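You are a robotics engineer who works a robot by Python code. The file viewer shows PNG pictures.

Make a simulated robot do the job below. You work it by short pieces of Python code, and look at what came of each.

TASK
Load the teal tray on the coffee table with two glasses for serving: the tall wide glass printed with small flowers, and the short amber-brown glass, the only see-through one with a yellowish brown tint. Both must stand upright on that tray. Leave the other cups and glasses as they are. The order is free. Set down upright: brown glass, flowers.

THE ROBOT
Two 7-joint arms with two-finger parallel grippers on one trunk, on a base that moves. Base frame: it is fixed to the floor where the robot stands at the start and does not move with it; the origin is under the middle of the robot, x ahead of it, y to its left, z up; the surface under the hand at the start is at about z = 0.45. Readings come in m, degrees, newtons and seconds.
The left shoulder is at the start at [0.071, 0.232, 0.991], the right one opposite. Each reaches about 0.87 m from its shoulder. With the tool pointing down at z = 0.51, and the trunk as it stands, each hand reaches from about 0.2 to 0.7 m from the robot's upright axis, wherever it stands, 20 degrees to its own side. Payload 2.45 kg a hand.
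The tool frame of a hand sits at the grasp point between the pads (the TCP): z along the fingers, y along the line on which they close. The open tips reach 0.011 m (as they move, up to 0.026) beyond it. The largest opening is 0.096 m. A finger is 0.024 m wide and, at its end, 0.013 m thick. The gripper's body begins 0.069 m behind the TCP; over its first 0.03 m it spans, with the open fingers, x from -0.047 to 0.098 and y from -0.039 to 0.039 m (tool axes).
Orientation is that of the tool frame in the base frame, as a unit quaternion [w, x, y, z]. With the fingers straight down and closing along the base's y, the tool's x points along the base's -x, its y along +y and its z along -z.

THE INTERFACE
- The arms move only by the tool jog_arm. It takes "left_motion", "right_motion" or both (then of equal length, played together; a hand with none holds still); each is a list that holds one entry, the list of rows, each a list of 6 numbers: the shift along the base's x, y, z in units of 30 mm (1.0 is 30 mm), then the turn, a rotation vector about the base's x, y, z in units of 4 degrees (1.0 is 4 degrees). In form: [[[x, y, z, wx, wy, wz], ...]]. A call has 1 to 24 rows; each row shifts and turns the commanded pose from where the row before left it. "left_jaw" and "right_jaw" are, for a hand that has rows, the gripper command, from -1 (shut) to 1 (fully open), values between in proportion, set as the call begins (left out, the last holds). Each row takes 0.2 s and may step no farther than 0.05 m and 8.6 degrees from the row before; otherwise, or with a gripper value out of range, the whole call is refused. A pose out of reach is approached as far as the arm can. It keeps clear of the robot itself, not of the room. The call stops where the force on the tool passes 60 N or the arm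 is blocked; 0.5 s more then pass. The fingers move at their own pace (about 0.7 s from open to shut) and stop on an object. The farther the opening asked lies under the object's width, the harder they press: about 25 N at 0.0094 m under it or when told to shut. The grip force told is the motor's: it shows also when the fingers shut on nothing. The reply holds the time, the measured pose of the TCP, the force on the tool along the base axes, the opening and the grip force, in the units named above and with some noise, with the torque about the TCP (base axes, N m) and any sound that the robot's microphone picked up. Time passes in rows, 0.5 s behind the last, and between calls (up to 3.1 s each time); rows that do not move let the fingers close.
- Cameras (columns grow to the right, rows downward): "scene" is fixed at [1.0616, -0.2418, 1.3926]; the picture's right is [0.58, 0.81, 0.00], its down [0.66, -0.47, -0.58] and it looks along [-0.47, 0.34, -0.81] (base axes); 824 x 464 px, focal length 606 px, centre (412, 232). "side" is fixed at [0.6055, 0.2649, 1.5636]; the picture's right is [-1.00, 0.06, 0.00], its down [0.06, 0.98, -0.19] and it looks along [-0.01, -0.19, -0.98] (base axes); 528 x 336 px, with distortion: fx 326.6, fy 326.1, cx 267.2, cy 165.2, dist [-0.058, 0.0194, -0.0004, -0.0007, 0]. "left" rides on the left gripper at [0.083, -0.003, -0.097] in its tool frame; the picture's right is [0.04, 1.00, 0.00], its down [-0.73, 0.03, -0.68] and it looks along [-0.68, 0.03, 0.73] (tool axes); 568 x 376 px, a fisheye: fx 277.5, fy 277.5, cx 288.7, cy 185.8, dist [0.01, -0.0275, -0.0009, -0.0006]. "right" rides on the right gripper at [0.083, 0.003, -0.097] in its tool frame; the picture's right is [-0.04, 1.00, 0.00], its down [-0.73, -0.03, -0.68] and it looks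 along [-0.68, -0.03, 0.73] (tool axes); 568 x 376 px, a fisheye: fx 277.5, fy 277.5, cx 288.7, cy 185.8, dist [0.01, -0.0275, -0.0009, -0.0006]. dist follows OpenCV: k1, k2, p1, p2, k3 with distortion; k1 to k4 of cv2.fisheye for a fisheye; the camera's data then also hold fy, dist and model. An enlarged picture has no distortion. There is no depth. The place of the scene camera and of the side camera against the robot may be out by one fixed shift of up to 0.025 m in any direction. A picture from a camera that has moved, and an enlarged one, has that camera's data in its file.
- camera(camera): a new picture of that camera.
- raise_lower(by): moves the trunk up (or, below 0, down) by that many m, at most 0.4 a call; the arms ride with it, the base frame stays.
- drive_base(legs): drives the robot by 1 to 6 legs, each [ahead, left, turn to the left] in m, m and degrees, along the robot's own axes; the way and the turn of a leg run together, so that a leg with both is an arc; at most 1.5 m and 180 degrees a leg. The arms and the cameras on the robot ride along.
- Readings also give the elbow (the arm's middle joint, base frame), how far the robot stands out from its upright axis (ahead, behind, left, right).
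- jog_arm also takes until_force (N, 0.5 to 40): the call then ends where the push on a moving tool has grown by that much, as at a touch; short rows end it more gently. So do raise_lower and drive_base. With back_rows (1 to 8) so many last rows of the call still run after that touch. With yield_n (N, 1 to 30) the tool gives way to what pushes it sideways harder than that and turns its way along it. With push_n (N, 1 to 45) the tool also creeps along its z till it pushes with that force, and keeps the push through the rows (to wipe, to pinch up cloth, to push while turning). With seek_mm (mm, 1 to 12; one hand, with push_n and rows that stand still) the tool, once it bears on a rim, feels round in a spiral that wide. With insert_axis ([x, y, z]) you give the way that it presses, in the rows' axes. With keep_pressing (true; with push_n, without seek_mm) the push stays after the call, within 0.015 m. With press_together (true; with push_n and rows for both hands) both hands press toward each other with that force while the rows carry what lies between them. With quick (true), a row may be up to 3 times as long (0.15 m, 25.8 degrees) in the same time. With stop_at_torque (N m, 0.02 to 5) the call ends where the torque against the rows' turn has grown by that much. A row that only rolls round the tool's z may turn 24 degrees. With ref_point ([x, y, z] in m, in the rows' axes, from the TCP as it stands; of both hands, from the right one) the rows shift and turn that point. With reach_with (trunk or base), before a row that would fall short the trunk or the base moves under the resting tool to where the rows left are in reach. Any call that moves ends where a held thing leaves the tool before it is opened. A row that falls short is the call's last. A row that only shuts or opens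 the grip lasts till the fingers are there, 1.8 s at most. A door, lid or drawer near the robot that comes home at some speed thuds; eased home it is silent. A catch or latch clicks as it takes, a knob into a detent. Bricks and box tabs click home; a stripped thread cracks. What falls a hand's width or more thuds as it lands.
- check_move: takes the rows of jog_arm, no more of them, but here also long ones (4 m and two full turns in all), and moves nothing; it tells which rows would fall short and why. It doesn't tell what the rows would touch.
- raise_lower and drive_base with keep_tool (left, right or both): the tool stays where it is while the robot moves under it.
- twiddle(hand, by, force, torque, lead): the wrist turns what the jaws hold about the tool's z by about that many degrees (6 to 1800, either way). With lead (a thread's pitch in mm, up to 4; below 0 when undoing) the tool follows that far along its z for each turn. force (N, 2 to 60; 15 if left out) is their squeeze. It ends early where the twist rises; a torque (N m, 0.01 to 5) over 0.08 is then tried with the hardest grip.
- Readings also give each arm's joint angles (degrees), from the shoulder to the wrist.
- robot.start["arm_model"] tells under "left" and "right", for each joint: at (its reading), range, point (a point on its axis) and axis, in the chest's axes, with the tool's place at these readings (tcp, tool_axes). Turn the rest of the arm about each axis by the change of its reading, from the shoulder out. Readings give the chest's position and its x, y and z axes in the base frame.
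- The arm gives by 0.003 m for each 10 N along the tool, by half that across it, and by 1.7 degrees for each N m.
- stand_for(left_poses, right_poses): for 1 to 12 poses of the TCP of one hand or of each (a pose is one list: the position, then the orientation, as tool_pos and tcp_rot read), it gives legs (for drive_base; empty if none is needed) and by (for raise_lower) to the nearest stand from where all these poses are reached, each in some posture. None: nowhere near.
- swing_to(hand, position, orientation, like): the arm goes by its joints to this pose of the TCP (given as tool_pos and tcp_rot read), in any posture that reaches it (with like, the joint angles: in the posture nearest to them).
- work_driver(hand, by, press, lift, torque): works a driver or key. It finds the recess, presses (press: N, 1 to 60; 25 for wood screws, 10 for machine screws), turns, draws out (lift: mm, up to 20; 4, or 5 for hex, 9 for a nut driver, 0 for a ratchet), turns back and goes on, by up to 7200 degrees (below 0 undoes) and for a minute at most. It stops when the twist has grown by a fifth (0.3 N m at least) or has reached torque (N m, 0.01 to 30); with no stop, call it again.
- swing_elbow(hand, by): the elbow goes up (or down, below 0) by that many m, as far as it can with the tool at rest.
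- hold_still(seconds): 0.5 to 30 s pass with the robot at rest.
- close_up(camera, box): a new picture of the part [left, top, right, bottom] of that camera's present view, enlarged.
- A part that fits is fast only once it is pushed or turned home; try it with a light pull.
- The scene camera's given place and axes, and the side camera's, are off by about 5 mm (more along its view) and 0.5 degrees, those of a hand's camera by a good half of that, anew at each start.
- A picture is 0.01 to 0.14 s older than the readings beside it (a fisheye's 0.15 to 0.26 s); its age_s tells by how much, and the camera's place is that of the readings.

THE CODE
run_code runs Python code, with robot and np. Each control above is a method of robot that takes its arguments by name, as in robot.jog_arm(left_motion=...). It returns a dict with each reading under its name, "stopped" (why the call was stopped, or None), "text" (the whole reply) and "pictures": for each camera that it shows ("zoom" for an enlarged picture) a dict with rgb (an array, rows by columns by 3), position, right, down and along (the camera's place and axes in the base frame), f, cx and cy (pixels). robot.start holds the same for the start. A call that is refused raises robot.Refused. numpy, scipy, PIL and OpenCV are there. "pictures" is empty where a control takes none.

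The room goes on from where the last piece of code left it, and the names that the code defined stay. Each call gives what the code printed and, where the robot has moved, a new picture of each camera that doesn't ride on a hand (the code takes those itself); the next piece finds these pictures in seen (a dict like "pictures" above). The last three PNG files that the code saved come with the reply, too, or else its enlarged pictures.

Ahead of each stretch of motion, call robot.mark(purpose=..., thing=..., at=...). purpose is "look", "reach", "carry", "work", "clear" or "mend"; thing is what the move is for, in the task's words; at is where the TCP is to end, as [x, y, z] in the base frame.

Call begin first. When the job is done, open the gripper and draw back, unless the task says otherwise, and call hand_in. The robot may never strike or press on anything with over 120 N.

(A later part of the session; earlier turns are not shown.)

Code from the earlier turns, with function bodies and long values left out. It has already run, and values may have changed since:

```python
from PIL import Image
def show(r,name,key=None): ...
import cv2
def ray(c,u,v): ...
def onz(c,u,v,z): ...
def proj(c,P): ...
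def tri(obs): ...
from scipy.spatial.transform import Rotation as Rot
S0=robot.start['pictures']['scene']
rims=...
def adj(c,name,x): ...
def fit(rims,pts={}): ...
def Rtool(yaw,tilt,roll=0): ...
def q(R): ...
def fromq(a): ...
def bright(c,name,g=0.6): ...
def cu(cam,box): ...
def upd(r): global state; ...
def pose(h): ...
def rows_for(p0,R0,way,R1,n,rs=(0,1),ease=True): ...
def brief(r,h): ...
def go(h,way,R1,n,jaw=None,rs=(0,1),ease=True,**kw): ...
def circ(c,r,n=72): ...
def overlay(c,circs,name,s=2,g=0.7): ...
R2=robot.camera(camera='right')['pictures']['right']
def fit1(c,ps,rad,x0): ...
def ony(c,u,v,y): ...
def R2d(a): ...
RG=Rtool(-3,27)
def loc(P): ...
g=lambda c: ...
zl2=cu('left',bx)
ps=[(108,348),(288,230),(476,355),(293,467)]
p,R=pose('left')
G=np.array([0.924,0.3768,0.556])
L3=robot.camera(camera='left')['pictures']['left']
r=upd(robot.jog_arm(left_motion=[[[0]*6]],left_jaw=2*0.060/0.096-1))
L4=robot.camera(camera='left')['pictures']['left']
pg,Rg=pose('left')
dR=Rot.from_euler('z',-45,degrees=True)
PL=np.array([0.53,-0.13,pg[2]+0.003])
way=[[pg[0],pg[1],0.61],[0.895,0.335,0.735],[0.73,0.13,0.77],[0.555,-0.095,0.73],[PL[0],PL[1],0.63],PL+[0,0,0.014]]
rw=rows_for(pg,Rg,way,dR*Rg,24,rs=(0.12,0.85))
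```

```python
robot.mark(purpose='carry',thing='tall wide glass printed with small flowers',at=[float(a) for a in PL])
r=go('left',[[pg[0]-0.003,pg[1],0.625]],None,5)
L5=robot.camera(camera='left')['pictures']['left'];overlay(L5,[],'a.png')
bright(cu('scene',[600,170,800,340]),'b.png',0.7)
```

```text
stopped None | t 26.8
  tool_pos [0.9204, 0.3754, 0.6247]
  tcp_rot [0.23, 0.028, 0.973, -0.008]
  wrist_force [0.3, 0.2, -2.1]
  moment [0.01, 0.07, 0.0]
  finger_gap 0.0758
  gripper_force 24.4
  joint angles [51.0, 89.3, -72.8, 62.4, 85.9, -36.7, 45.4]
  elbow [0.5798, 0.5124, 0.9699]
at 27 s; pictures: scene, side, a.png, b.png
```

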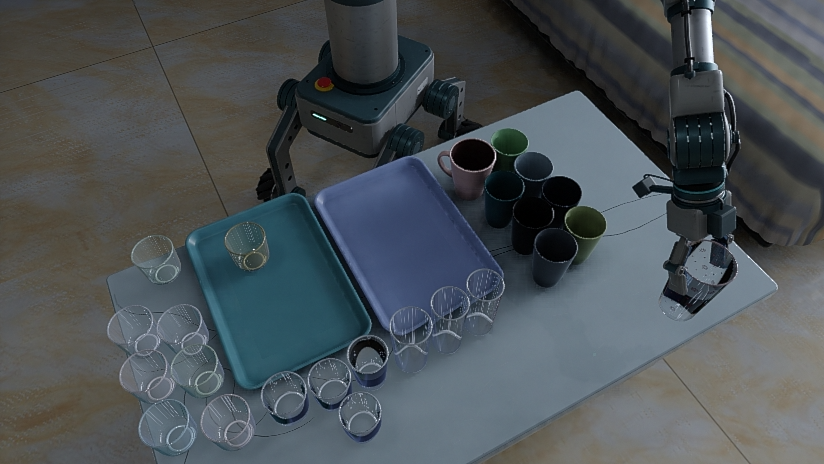

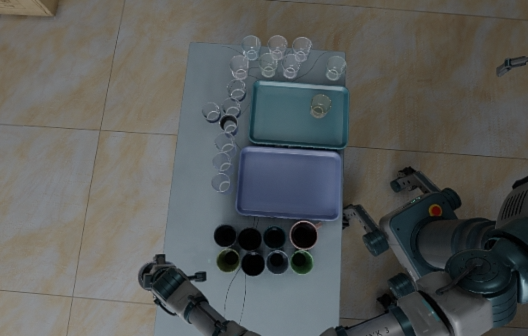

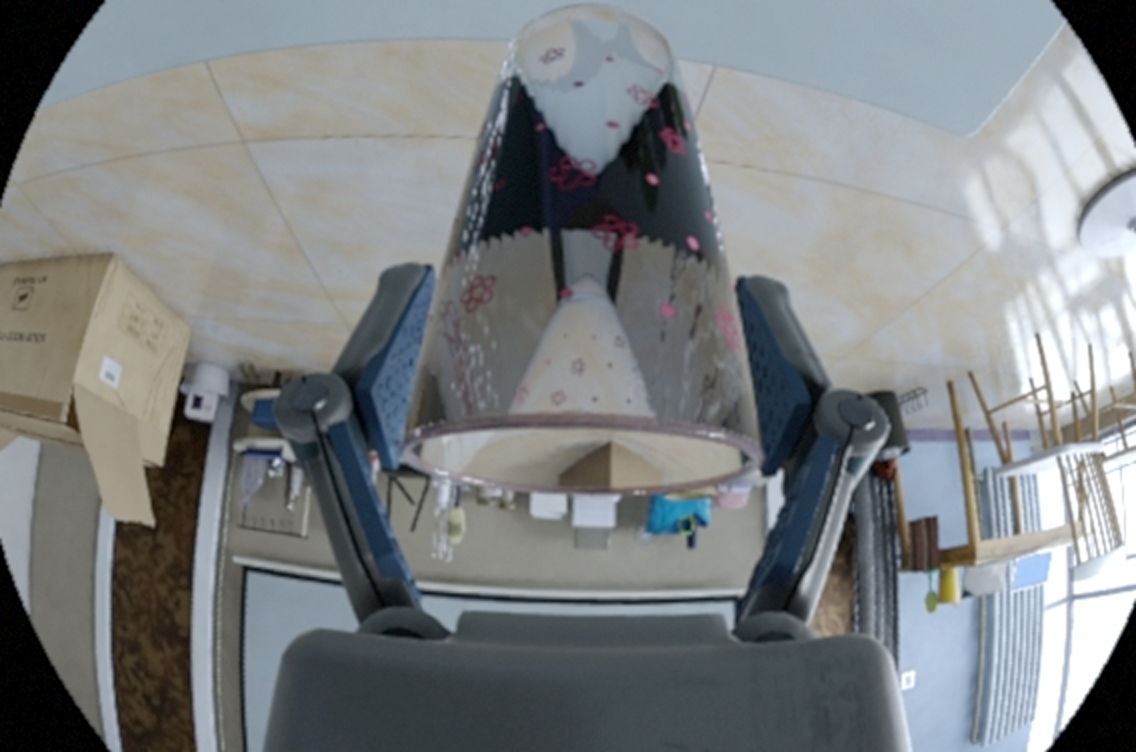

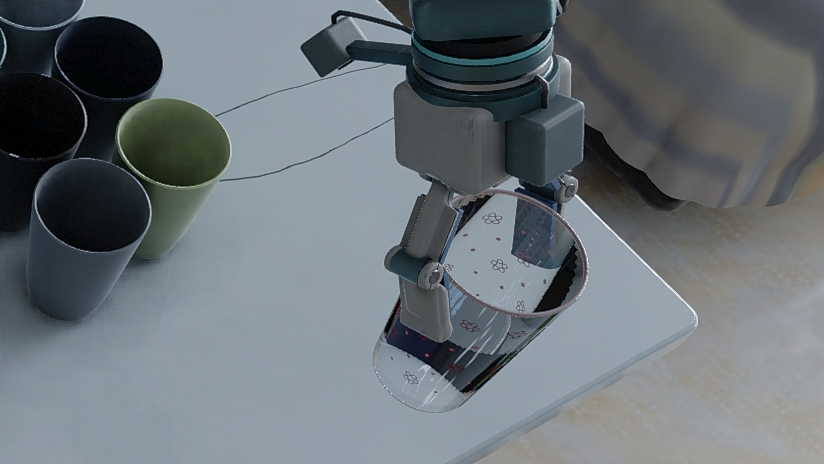

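```python
p,R=pose('left');E=PL+[0,0,0.013]
C=np.array([p,p+[0,0,0.16],[0.80,0.22,0.785],[0.62,-0.02,0.785],E+[0,0,0.24],E+[0,0,0.12],E])
from scipy.special import comb
u=np.linspace(0,1,600);n=len(C)-1
B=sum(comb(n,i)*(u**i*(1-u)**(n-i))[:,None]*C[i] for i in range(n+1))
L=np.r_[0,np.cumsum(np.linalg.norm(np.diff(B,axis=0),axis=1))]
w=np.array([.25,.5,.75,.92]+[1]*15+[.9,.75,.55,.35,.18]);s=np.r_[0,np.cumsum(w)]/w.sum()
pts=np.stack([np.interp(s*L[-1],L,B[:,k]) for k in range(3)],1)
a=np.clip(s/0.85,0,1);a=a*a*(3-2*a)
rw=[[float(x) for x in np.r_[(pts[i+1]-pts[i])/0.03,0,0,-45*(a[i+1]-a[i])/4]] for i in range(24)]
obs=np.array([[0.719,-0.005,0.596],[0.729,0.058,0.596],[0.737,0.119,0.596],[0.726,0.354,0.56],[0.731,0.279,0.56],[0.70,-0.075,0.56],[0.68,-0.13,0.54],[0.404,-0.13,0.535]])
cl=[min([b[2]-0.107-o[2] for b in B if np.linalg.norm(b[:2]-o[:2])<0.10] or [1]) for o in obs]
mx=np.linalg.norm(np.diff(pts,axis=0),axis=1).max();ck=robot.check_move(left_motion=[rw])['text']
print(np.round(cl,3),mx,ck)
if min(cl)>0.04 and mx<0.05 and ck.startswith('every'):
    r=upd(robot.jog_arm(left_motion=[rw]));brief(r,'left')
    L6=robot.camera(camera='left')['pictures']['left'];overlay(L6,[],'a.png')
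    bright(cu('scene',[150,180,400,400]),'b.png',0.7)
```

```text
[0.067 0.071 0.066 1.    0.091 0.102 1.    1.   ] 0.041857399780342676 every row is in reach
stopped None | t 32.8
  tool_pos [0.53, -0.1325, 0.5746]
  tcp_rot [0.212, 0.396, 0.888, -0.097]
  wrist_force [-0.1, 0.3, -2.1]
  moment [-0.01, 0.02, 0.01]
  finger_gap 0.0757
  gripper_force 24.2
  joint angles [66.8, 36.7, -69.1, 79.7, 37.5, -67.7, 63.5]
  elbow [0.5208, 0.2497, 0.8201]
at 33 s; pictures: scene, side, a.png, b.png
```

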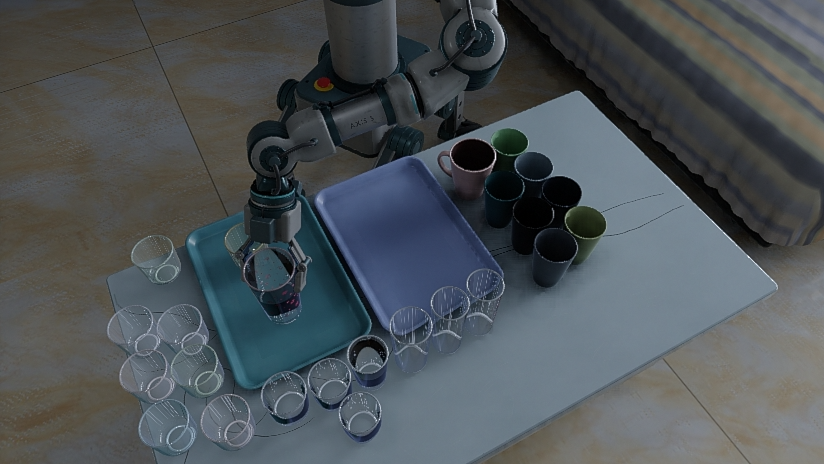

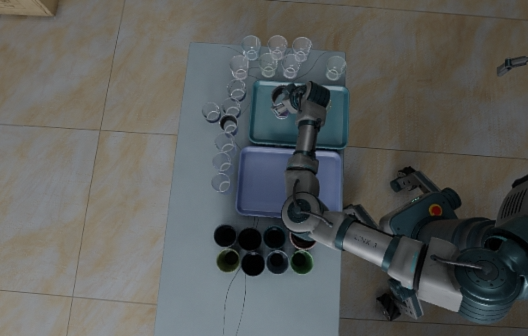

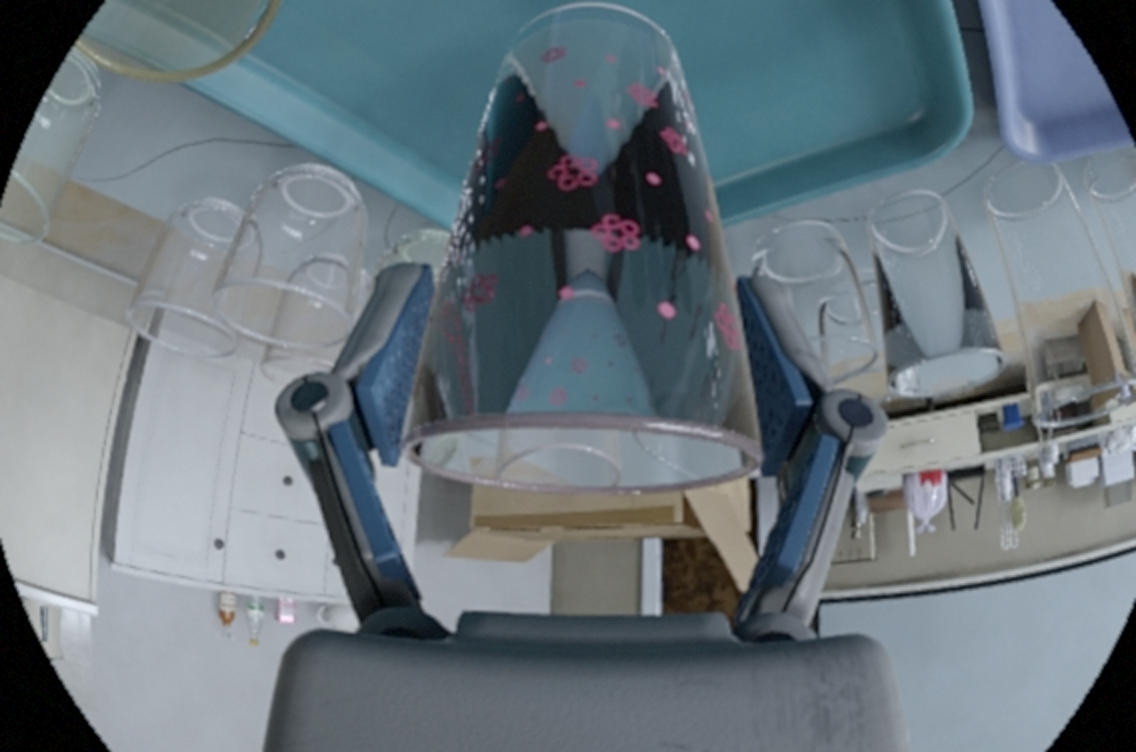

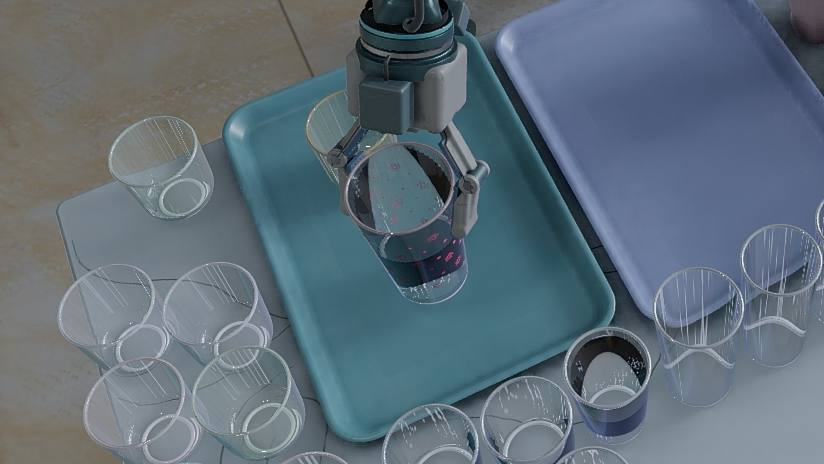

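```python
r=upd(robot.jog_arm(left_motion=[[[0,0,-0.003/0.03,0,0,0]]*3+[[0,0,-0.002/0.03,0,0,0]]*8],until_force=3));brief(r,'left')
L7=robot.camera(camera='left')['pictures']['left'];overlay(L7,[],'a.png')
```

```text
stopped stopped in row 8 (left hand): the force on the tool changed by as much as was asked; the commanded pose now lies on the row's line, as far along as the tool got | t 34.8
  tool_pos [0.5308, -0.1294, 0.56]
  tcp_rot [0.212, 0.396, 0.888, -0.097]
  wrist_force [0.2, 0.3, -1.3]
  moment [-0.01, 0.03, -0.01]
  finger_gap 0.0759
  gripper_force 25.0
  joint angles [65.7, 36.0, -69.2, 77.9, 36.6, -65.9, 63.4]
  elbow [0.5187, 0.2522, 0.8138]
at 35 s; pictures: scene, side, a.png
```

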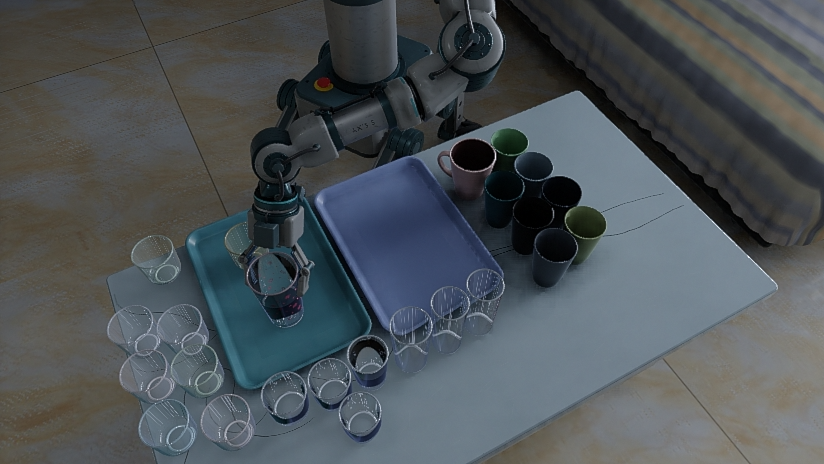

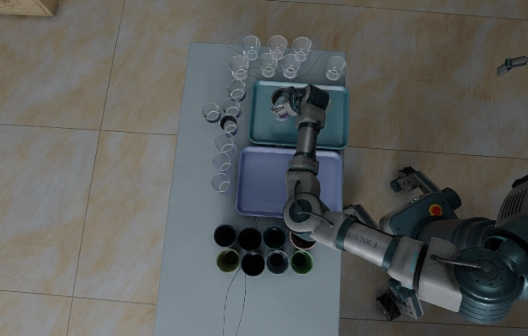

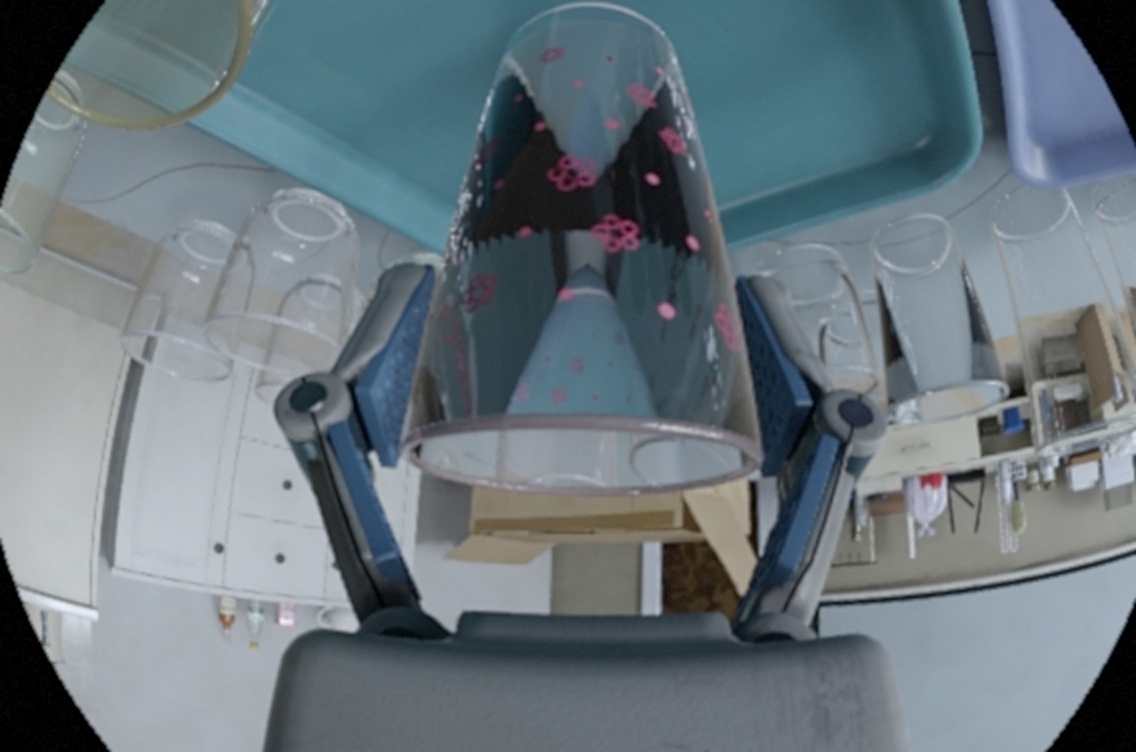

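```python
p,R=pose('left');zt=R.apply([0,0,1]);end=p-0.22*zt
robot.mark(purpose='clear',thing='tall wide glass printed with small flowers',at=[float(a) for a in end])
rw=[[0]*6]*4+rows_for(p,R,[end],None,10)
ck=robot.check_move(left_motion=[rw])['text'];print(ck)
if ck.startswith('every'):
    r=upd(robot.jog_arm(left_motion=[rw],left_jaw=1));brief(r,'left')
f1=cu('scene',[150,180,400,400]);bright(f1,'a.png',0.7)
bright(cu('side',[225,65,375,160]),'b.png',0.7)
S2=robot.camera(camera='scene')['pictures']['scene']
df=np.abs(cv2.GaussianBlur(S2['rgb'],(3,3),0).astype(float)-cv2.GaussianBlur(S0['rgb'],(3,3),0)).max(2)
Image.fromarray(np.clip(df*5,0,255).astype(np.uint8)).save('c.png')
```

```text
every row is in reach
stopped None | t 38.4
  tool_pos [0.4657, -0.0562, 0.7551]
  tcp_rot [0.211, 0.396, 0.888, -0.097]
  wrist_force [0.0, -0.4, -0.2]
  moment [0.03, 0.02, 0.0]
  finger_gap 0.0961
  gripper_force 0.0
  joint angles [74.1, 47.3, -60.9, 115.7, 47.4, -96.7, 74.0]
  elbow [0.5634, 0.2837, 0.8759]
at 38 s; pictures: scene, side, a.png, b.png, c.png
```

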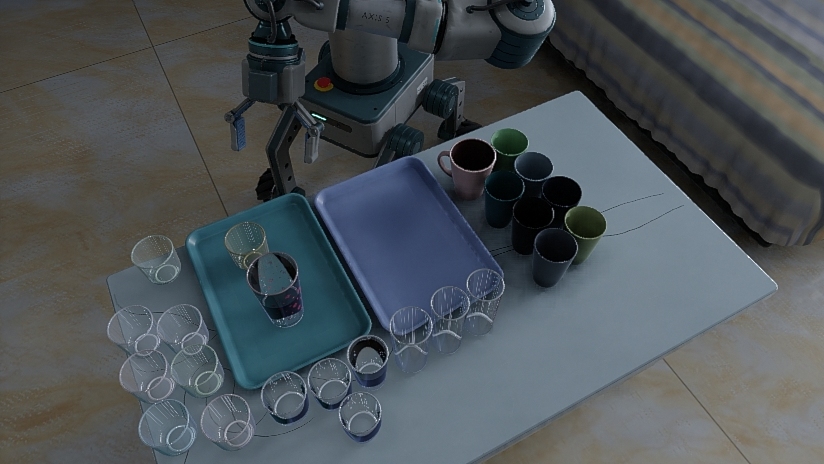

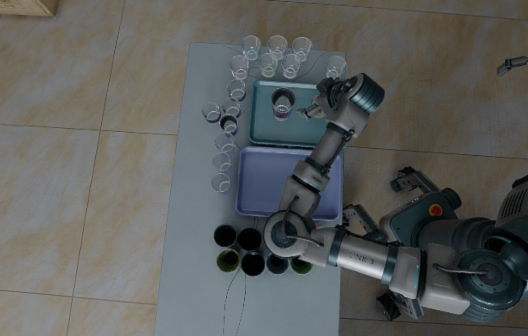

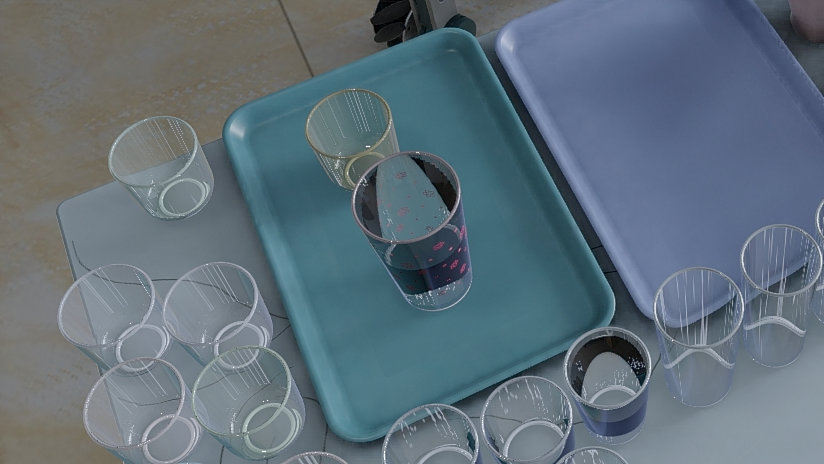

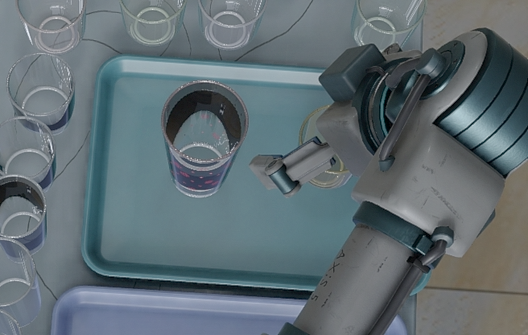

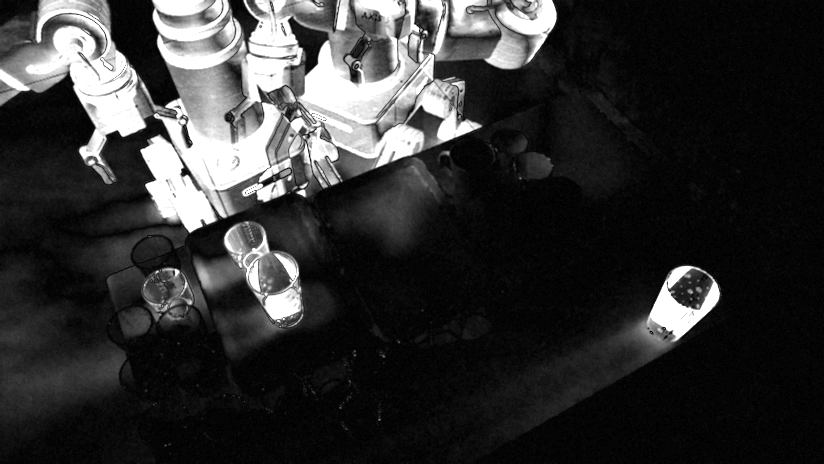

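Request:
hand_in()

```text
Handed in.
```

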